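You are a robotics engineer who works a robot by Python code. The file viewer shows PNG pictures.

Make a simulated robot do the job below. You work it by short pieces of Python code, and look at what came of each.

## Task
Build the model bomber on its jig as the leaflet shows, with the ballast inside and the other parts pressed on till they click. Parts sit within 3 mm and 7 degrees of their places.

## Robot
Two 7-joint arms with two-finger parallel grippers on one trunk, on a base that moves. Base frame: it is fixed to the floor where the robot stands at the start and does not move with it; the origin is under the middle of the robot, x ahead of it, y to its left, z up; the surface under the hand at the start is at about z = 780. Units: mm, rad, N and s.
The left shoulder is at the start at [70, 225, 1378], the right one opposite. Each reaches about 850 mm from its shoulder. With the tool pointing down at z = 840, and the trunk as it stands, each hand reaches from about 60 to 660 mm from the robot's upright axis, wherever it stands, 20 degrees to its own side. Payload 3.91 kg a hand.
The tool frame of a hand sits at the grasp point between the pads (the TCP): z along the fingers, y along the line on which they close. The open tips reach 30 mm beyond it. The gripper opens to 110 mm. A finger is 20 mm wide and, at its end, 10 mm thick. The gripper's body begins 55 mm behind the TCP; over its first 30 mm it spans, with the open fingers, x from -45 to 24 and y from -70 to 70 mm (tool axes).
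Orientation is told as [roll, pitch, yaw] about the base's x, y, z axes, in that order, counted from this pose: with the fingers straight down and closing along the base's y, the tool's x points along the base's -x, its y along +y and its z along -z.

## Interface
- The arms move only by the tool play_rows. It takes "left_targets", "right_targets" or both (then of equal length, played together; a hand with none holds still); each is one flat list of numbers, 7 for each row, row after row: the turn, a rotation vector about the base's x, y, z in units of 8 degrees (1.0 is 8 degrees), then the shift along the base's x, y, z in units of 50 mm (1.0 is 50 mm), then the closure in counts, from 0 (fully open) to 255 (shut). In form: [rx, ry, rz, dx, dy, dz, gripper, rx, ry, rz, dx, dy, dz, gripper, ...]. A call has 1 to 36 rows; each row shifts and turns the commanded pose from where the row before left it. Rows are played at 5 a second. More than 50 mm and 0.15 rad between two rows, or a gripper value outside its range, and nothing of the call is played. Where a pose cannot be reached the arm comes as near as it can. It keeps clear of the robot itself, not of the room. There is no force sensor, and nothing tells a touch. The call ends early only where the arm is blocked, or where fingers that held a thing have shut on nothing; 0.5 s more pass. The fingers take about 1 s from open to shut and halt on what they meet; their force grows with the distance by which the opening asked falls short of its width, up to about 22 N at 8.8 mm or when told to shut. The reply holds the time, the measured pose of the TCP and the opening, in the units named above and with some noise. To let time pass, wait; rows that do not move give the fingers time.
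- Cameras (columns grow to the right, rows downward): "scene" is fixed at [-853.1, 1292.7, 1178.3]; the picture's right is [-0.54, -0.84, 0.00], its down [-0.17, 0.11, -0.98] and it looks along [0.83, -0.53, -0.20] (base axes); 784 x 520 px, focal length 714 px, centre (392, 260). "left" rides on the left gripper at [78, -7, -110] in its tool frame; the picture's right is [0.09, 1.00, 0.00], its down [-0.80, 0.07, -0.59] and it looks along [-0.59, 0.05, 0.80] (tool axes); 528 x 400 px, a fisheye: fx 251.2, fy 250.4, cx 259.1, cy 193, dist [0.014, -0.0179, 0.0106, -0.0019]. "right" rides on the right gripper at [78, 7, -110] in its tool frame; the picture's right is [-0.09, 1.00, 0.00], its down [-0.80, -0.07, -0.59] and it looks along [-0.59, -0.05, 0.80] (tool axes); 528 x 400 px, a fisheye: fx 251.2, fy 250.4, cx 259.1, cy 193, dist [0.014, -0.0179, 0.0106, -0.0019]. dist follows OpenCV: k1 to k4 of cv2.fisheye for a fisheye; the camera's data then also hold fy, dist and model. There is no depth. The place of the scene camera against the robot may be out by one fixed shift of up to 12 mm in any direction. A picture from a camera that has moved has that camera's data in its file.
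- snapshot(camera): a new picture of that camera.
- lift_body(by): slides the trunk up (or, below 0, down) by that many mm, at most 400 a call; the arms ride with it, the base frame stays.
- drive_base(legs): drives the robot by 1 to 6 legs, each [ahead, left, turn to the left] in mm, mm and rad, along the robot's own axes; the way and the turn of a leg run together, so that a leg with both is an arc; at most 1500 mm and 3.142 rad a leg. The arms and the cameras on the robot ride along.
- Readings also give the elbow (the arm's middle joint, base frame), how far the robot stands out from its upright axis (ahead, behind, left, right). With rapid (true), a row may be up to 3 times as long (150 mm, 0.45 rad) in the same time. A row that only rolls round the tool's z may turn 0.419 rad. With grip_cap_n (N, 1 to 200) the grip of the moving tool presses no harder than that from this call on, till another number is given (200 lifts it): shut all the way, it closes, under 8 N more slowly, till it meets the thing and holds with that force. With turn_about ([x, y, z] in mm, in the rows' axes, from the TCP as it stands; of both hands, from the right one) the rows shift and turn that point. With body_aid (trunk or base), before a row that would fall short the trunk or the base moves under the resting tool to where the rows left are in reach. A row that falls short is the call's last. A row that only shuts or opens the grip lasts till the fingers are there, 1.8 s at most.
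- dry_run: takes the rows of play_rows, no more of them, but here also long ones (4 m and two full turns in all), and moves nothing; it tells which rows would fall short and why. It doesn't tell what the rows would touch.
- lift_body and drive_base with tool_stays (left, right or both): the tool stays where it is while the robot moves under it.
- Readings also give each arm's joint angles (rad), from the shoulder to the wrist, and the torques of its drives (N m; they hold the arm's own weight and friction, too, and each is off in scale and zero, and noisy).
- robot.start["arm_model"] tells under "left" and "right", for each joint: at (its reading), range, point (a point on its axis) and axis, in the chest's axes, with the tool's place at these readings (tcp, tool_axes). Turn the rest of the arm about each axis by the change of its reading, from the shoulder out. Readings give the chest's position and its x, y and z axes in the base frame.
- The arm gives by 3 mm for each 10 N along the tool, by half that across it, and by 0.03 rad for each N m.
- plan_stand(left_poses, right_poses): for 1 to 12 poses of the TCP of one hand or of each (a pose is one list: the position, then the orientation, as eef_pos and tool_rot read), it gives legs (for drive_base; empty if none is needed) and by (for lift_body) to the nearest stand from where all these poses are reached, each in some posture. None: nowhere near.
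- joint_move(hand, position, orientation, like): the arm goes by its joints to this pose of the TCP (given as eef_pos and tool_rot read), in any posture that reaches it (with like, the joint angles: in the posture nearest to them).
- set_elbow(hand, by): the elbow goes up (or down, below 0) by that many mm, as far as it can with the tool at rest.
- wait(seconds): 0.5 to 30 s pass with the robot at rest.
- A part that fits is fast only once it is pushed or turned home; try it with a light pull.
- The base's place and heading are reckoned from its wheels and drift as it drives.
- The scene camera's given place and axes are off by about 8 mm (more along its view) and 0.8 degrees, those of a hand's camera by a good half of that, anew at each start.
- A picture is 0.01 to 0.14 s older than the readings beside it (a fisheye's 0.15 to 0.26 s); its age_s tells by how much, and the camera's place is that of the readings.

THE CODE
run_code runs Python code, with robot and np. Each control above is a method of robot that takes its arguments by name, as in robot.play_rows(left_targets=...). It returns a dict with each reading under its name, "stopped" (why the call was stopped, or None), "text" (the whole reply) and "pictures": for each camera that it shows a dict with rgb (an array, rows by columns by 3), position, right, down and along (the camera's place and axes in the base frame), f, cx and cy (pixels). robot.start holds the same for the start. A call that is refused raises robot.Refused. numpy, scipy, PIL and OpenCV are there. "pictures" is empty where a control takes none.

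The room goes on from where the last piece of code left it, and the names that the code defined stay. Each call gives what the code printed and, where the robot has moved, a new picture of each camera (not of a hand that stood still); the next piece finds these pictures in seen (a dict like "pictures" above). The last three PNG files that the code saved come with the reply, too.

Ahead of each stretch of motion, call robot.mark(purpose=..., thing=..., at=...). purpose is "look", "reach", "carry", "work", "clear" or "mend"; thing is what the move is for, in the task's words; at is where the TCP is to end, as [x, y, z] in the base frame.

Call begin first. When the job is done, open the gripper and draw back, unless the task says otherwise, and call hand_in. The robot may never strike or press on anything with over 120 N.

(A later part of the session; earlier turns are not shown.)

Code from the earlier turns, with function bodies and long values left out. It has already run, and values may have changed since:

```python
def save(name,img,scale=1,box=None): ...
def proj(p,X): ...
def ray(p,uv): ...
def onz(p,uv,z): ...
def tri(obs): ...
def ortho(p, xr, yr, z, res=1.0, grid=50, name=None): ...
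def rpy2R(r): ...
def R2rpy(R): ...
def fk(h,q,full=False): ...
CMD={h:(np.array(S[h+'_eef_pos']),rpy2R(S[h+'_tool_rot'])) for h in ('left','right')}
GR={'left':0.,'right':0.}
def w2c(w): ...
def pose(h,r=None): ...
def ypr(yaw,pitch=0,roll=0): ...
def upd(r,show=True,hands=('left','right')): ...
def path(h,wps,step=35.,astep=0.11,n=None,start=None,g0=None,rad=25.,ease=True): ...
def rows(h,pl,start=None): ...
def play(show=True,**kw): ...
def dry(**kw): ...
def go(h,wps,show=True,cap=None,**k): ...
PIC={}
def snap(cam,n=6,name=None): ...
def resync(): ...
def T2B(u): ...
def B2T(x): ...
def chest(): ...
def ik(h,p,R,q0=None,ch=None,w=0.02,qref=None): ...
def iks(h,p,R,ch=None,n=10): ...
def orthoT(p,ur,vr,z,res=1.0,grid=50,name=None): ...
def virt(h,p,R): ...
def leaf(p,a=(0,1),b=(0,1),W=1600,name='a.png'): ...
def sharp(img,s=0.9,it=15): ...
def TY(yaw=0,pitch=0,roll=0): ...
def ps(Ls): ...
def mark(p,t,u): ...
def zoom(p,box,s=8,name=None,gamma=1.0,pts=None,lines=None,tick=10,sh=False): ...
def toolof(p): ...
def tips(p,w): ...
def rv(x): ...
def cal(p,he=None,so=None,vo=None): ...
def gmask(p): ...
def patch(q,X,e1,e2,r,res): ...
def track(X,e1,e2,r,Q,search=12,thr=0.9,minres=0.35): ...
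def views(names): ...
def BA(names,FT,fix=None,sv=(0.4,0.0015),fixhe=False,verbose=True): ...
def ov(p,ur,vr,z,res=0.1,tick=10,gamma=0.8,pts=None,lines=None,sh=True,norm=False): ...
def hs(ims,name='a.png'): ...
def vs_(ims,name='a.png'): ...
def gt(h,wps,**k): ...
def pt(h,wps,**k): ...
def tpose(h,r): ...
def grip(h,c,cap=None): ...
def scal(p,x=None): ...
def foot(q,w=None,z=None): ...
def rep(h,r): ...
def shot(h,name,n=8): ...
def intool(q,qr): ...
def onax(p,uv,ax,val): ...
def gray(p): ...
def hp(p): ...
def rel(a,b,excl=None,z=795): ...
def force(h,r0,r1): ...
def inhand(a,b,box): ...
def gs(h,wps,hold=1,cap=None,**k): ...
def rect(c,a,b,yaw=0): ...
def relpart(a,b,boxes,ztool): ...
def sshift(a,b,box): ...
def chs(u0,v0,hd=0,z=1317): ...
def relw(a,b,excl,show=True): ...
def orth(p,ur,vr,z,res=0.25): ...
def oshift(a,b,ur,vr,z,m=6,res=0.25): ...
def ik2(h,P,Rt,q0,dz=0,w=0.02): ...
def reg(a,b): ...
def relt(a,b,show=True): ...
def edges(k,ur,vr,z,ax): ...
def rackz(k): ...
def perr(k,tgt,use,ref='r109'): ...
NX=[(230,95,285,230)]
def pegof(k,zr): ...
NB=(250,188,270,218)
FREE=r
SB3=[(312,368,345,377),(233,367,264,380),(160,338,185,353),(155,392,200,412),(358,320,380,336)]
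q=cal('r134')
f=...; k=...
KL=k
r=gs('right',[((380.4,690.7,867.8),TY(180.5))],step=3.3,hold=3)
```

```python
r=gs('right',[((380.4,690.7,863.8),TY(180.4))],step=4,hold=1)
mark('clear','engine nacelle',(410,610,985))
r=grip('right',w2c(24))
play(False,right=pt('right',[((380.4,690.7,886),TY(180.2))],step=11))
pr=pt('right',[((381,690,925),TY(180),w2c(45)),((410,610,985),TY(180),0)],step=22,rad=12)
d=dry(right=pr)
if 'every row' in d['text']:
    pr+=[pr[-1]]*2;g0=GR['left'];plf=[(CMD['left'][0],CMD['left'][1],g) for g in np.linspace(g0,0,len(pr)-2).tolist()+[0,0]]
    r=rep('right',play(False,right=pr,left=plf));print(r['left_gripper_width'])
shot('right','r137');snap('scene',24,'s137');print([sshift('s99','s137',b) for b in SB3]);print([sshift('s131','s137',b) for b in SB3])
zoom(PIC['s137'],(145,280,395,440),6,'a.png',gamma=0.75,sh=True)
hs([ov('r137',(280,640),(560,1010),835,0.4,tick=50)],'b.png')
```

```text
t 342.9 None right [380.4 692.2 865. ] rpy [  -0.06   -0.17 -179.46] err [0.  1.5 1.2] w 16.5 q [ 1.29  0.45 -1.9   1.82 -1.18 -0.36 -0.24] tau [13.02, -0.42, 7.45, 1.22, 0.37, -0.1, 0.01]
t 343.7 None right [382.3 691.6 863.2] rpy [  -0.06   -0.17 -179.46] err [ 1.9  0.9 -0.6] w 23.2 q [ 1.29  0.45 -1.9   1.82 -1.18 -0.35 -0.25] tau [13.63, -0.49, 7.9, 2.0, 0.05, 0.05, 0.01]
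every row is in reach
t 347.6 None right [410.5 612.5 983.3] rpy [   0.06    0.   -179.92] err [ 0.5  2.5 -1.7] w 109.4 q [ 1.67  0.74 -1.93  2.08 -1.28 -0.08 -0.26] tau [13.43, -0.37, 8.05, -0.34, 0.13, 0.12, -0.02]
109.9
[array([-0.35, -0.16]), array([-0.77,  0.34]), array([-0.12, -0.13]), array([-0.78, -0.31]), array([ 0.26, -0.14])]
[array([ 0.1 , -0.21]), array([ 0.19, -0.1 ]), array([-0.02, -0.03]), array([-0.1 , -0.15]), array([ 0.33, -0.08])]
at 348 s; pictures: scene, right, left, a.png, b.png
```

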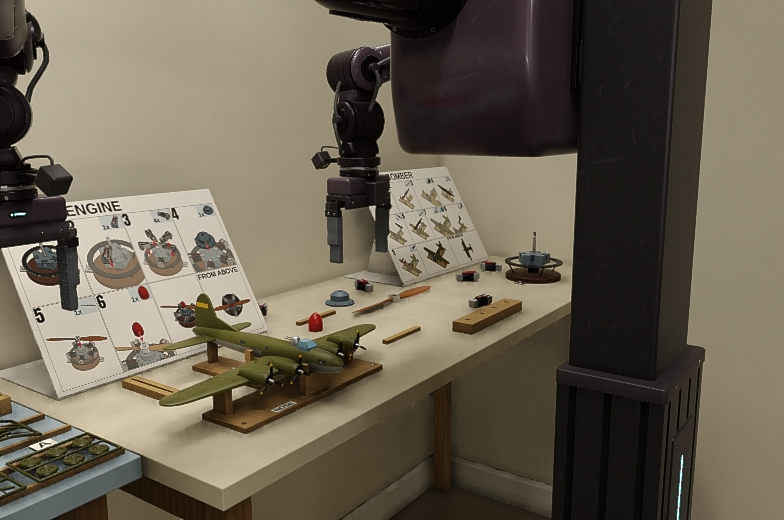

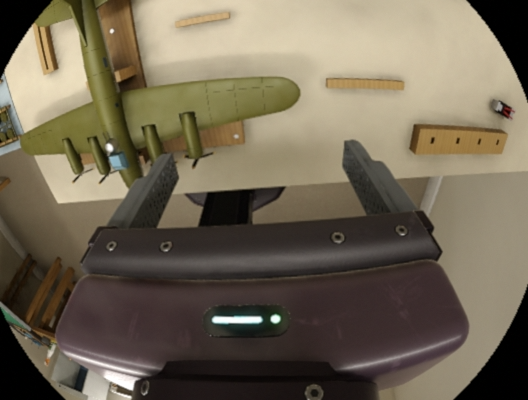

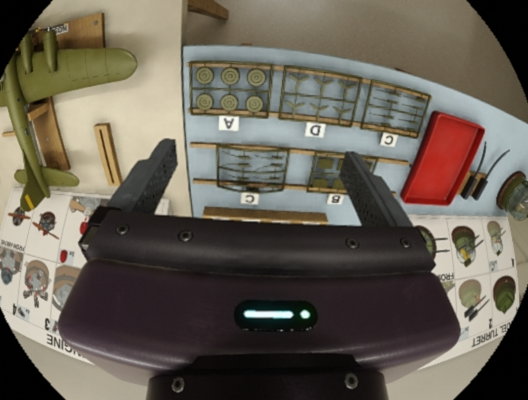

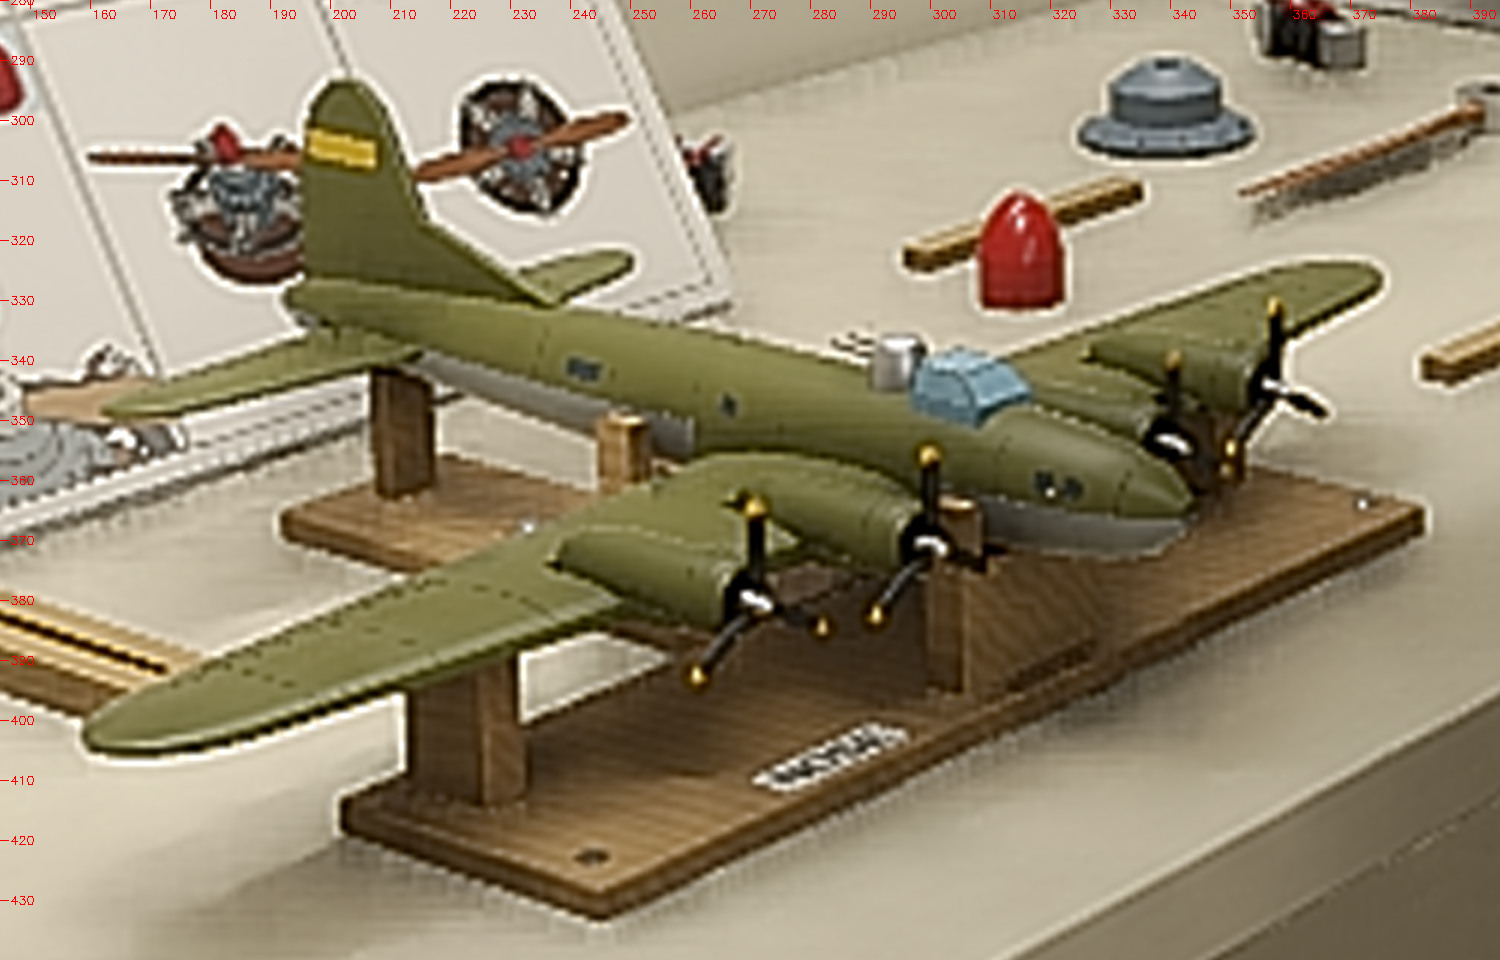

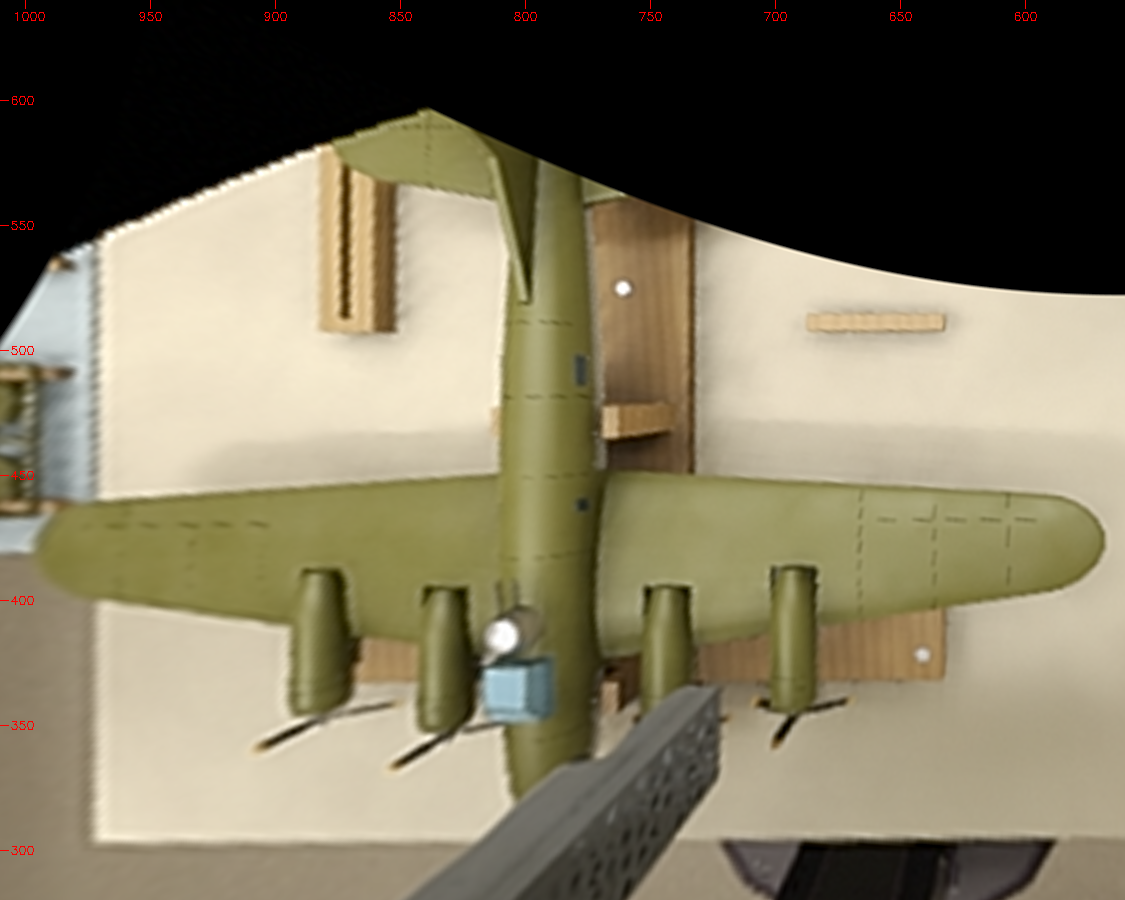

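```python
p0=robot.start['pictures']['scene'];a=zoom(p0,(0,160,600,500),2.4,tick=50);b=zoom(PIC['s137'],(0,160,600,500),2.4,tick=50)
vs_([a,b],'a.png')
print([k for k in PIC if PIC[k]['cam']=='scene'])
for k in ('s68','s74','s80'):
    if k in PIC: print(k,[sshift(k,'s137',bx) for bx in [(312,368,340,377),(160,338,185,353),(155,392,200,412),(360,320,380,336),(234,336,250,347)]])
```

```text
['s0', 's1', 's2', 's3', 's4', 's5', 's43', 's440', 's441', 's45', 's54', 's55', 's56', 's57', 's61', 's62', 's63', 's64', 's65', 's66', 's67', 's68', 's74', 's75', 's76', 's773', 's78', 's79', 's80', 's81', 's84', 's87', 's88', 's89', 's91', 's92', 's93', 's95', 's99', 's100', 's1010', 's1011', 's1012', 's102', 's103', 's104', 's108', 's109', 's111', 's112', 's113', 's114', 's117', 's119', 's120', 's121', 's122', 's124', 's126', 's127', 's128', 's129', 's131', 's132', 's133', 's134', 's135', 's136', 's137']
s68 [array([ 1. , -0.6]), array([0.02, 0.02]), array([1.31, 0.15]), array([-1.05, -0.51]), array([ 0.04, -0.03])]
s74 [array([ 0.69, -0.59]), array([-0.03, -0.01]), array([ 0.83, -0.03]), array([-0.87, -0.5 ]), array([-0.15, -0.05])]
s80 [array([ 0.2 , -0.42]), array([-0.07, -0.08]), array([ 0.07, -0.1 ]), array([-0.48, -0.28]), array([-0.34, -0.05])]
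at 348 s; pictures: a.png
```

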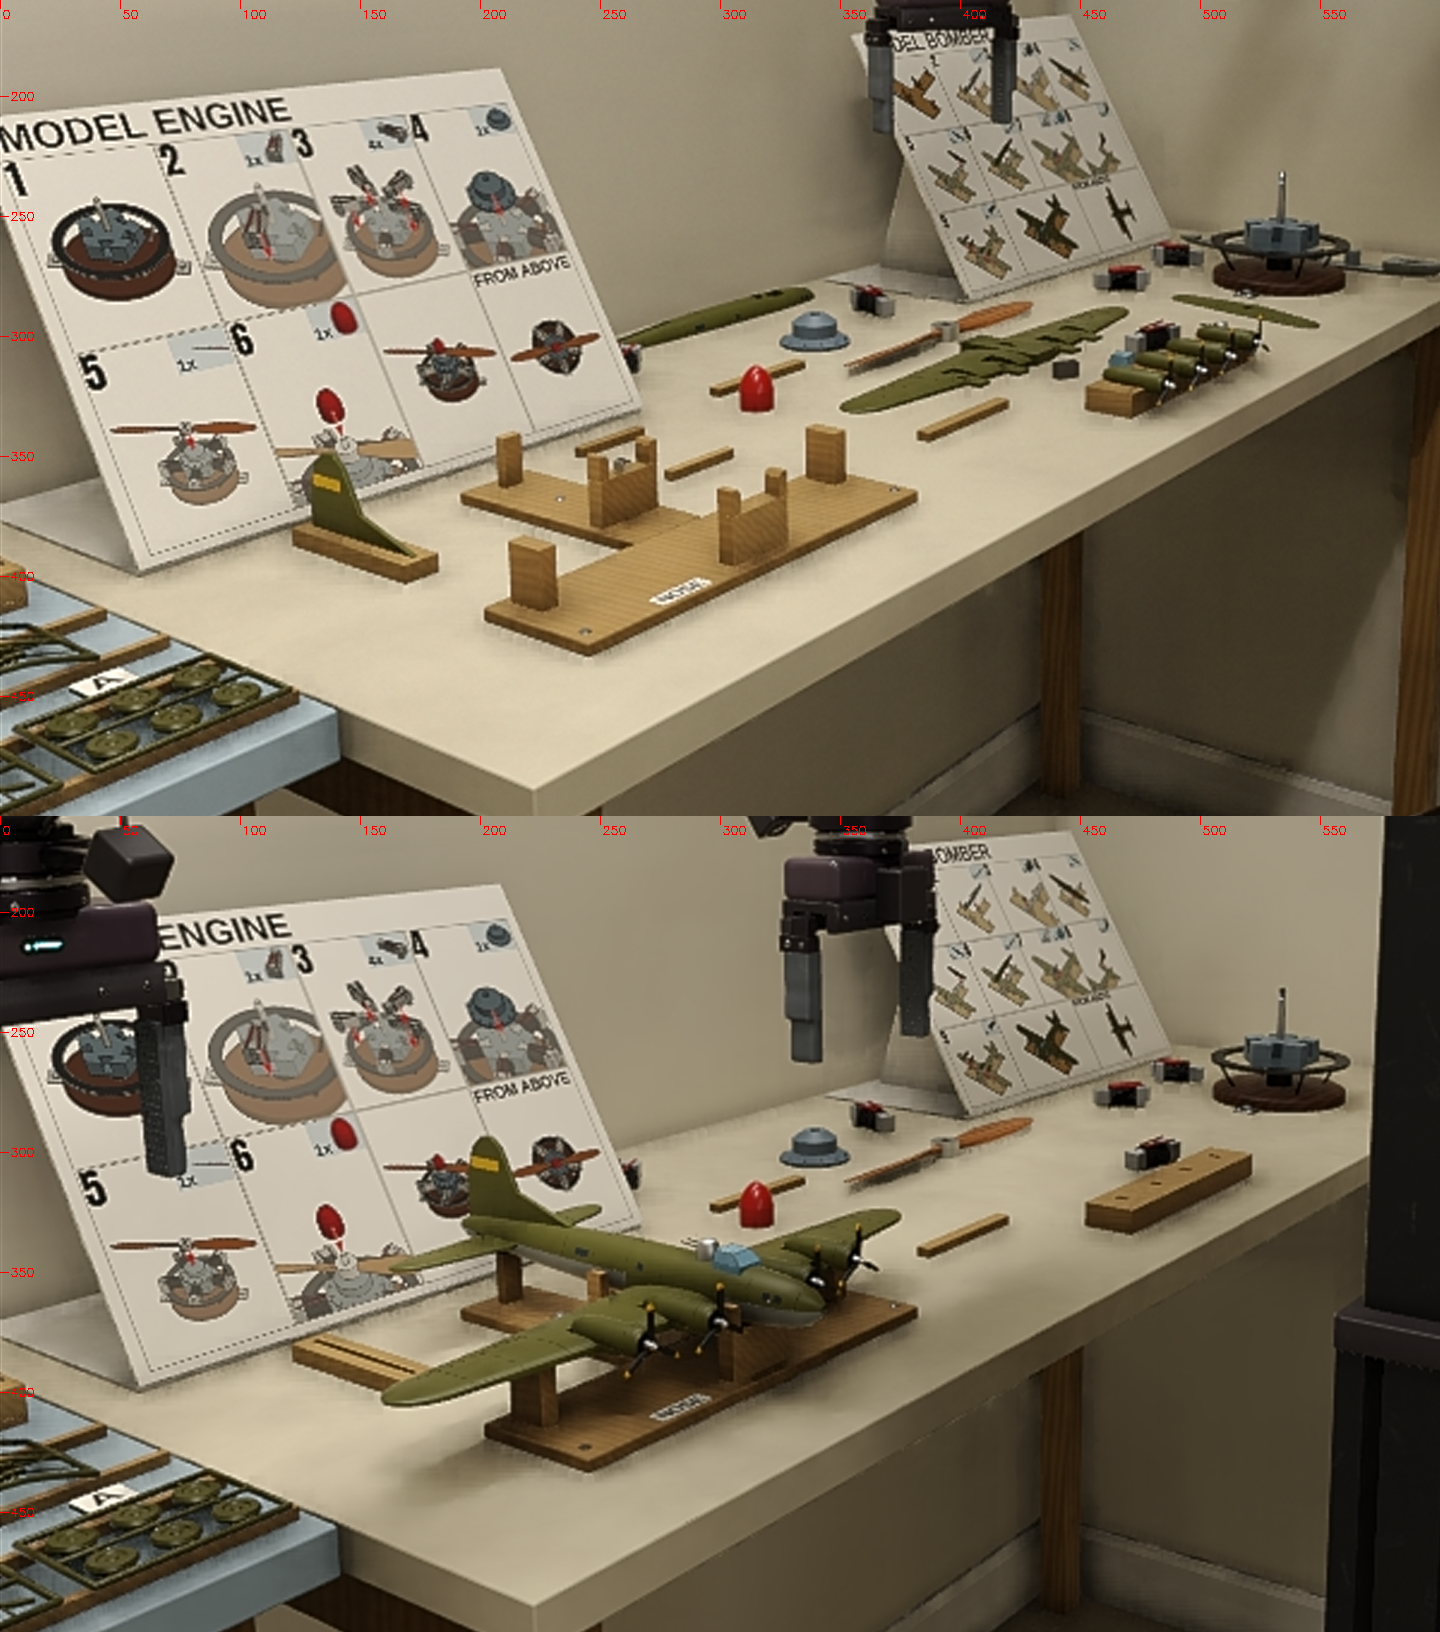

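Request:
hand_in()

```text
Handed in.
```

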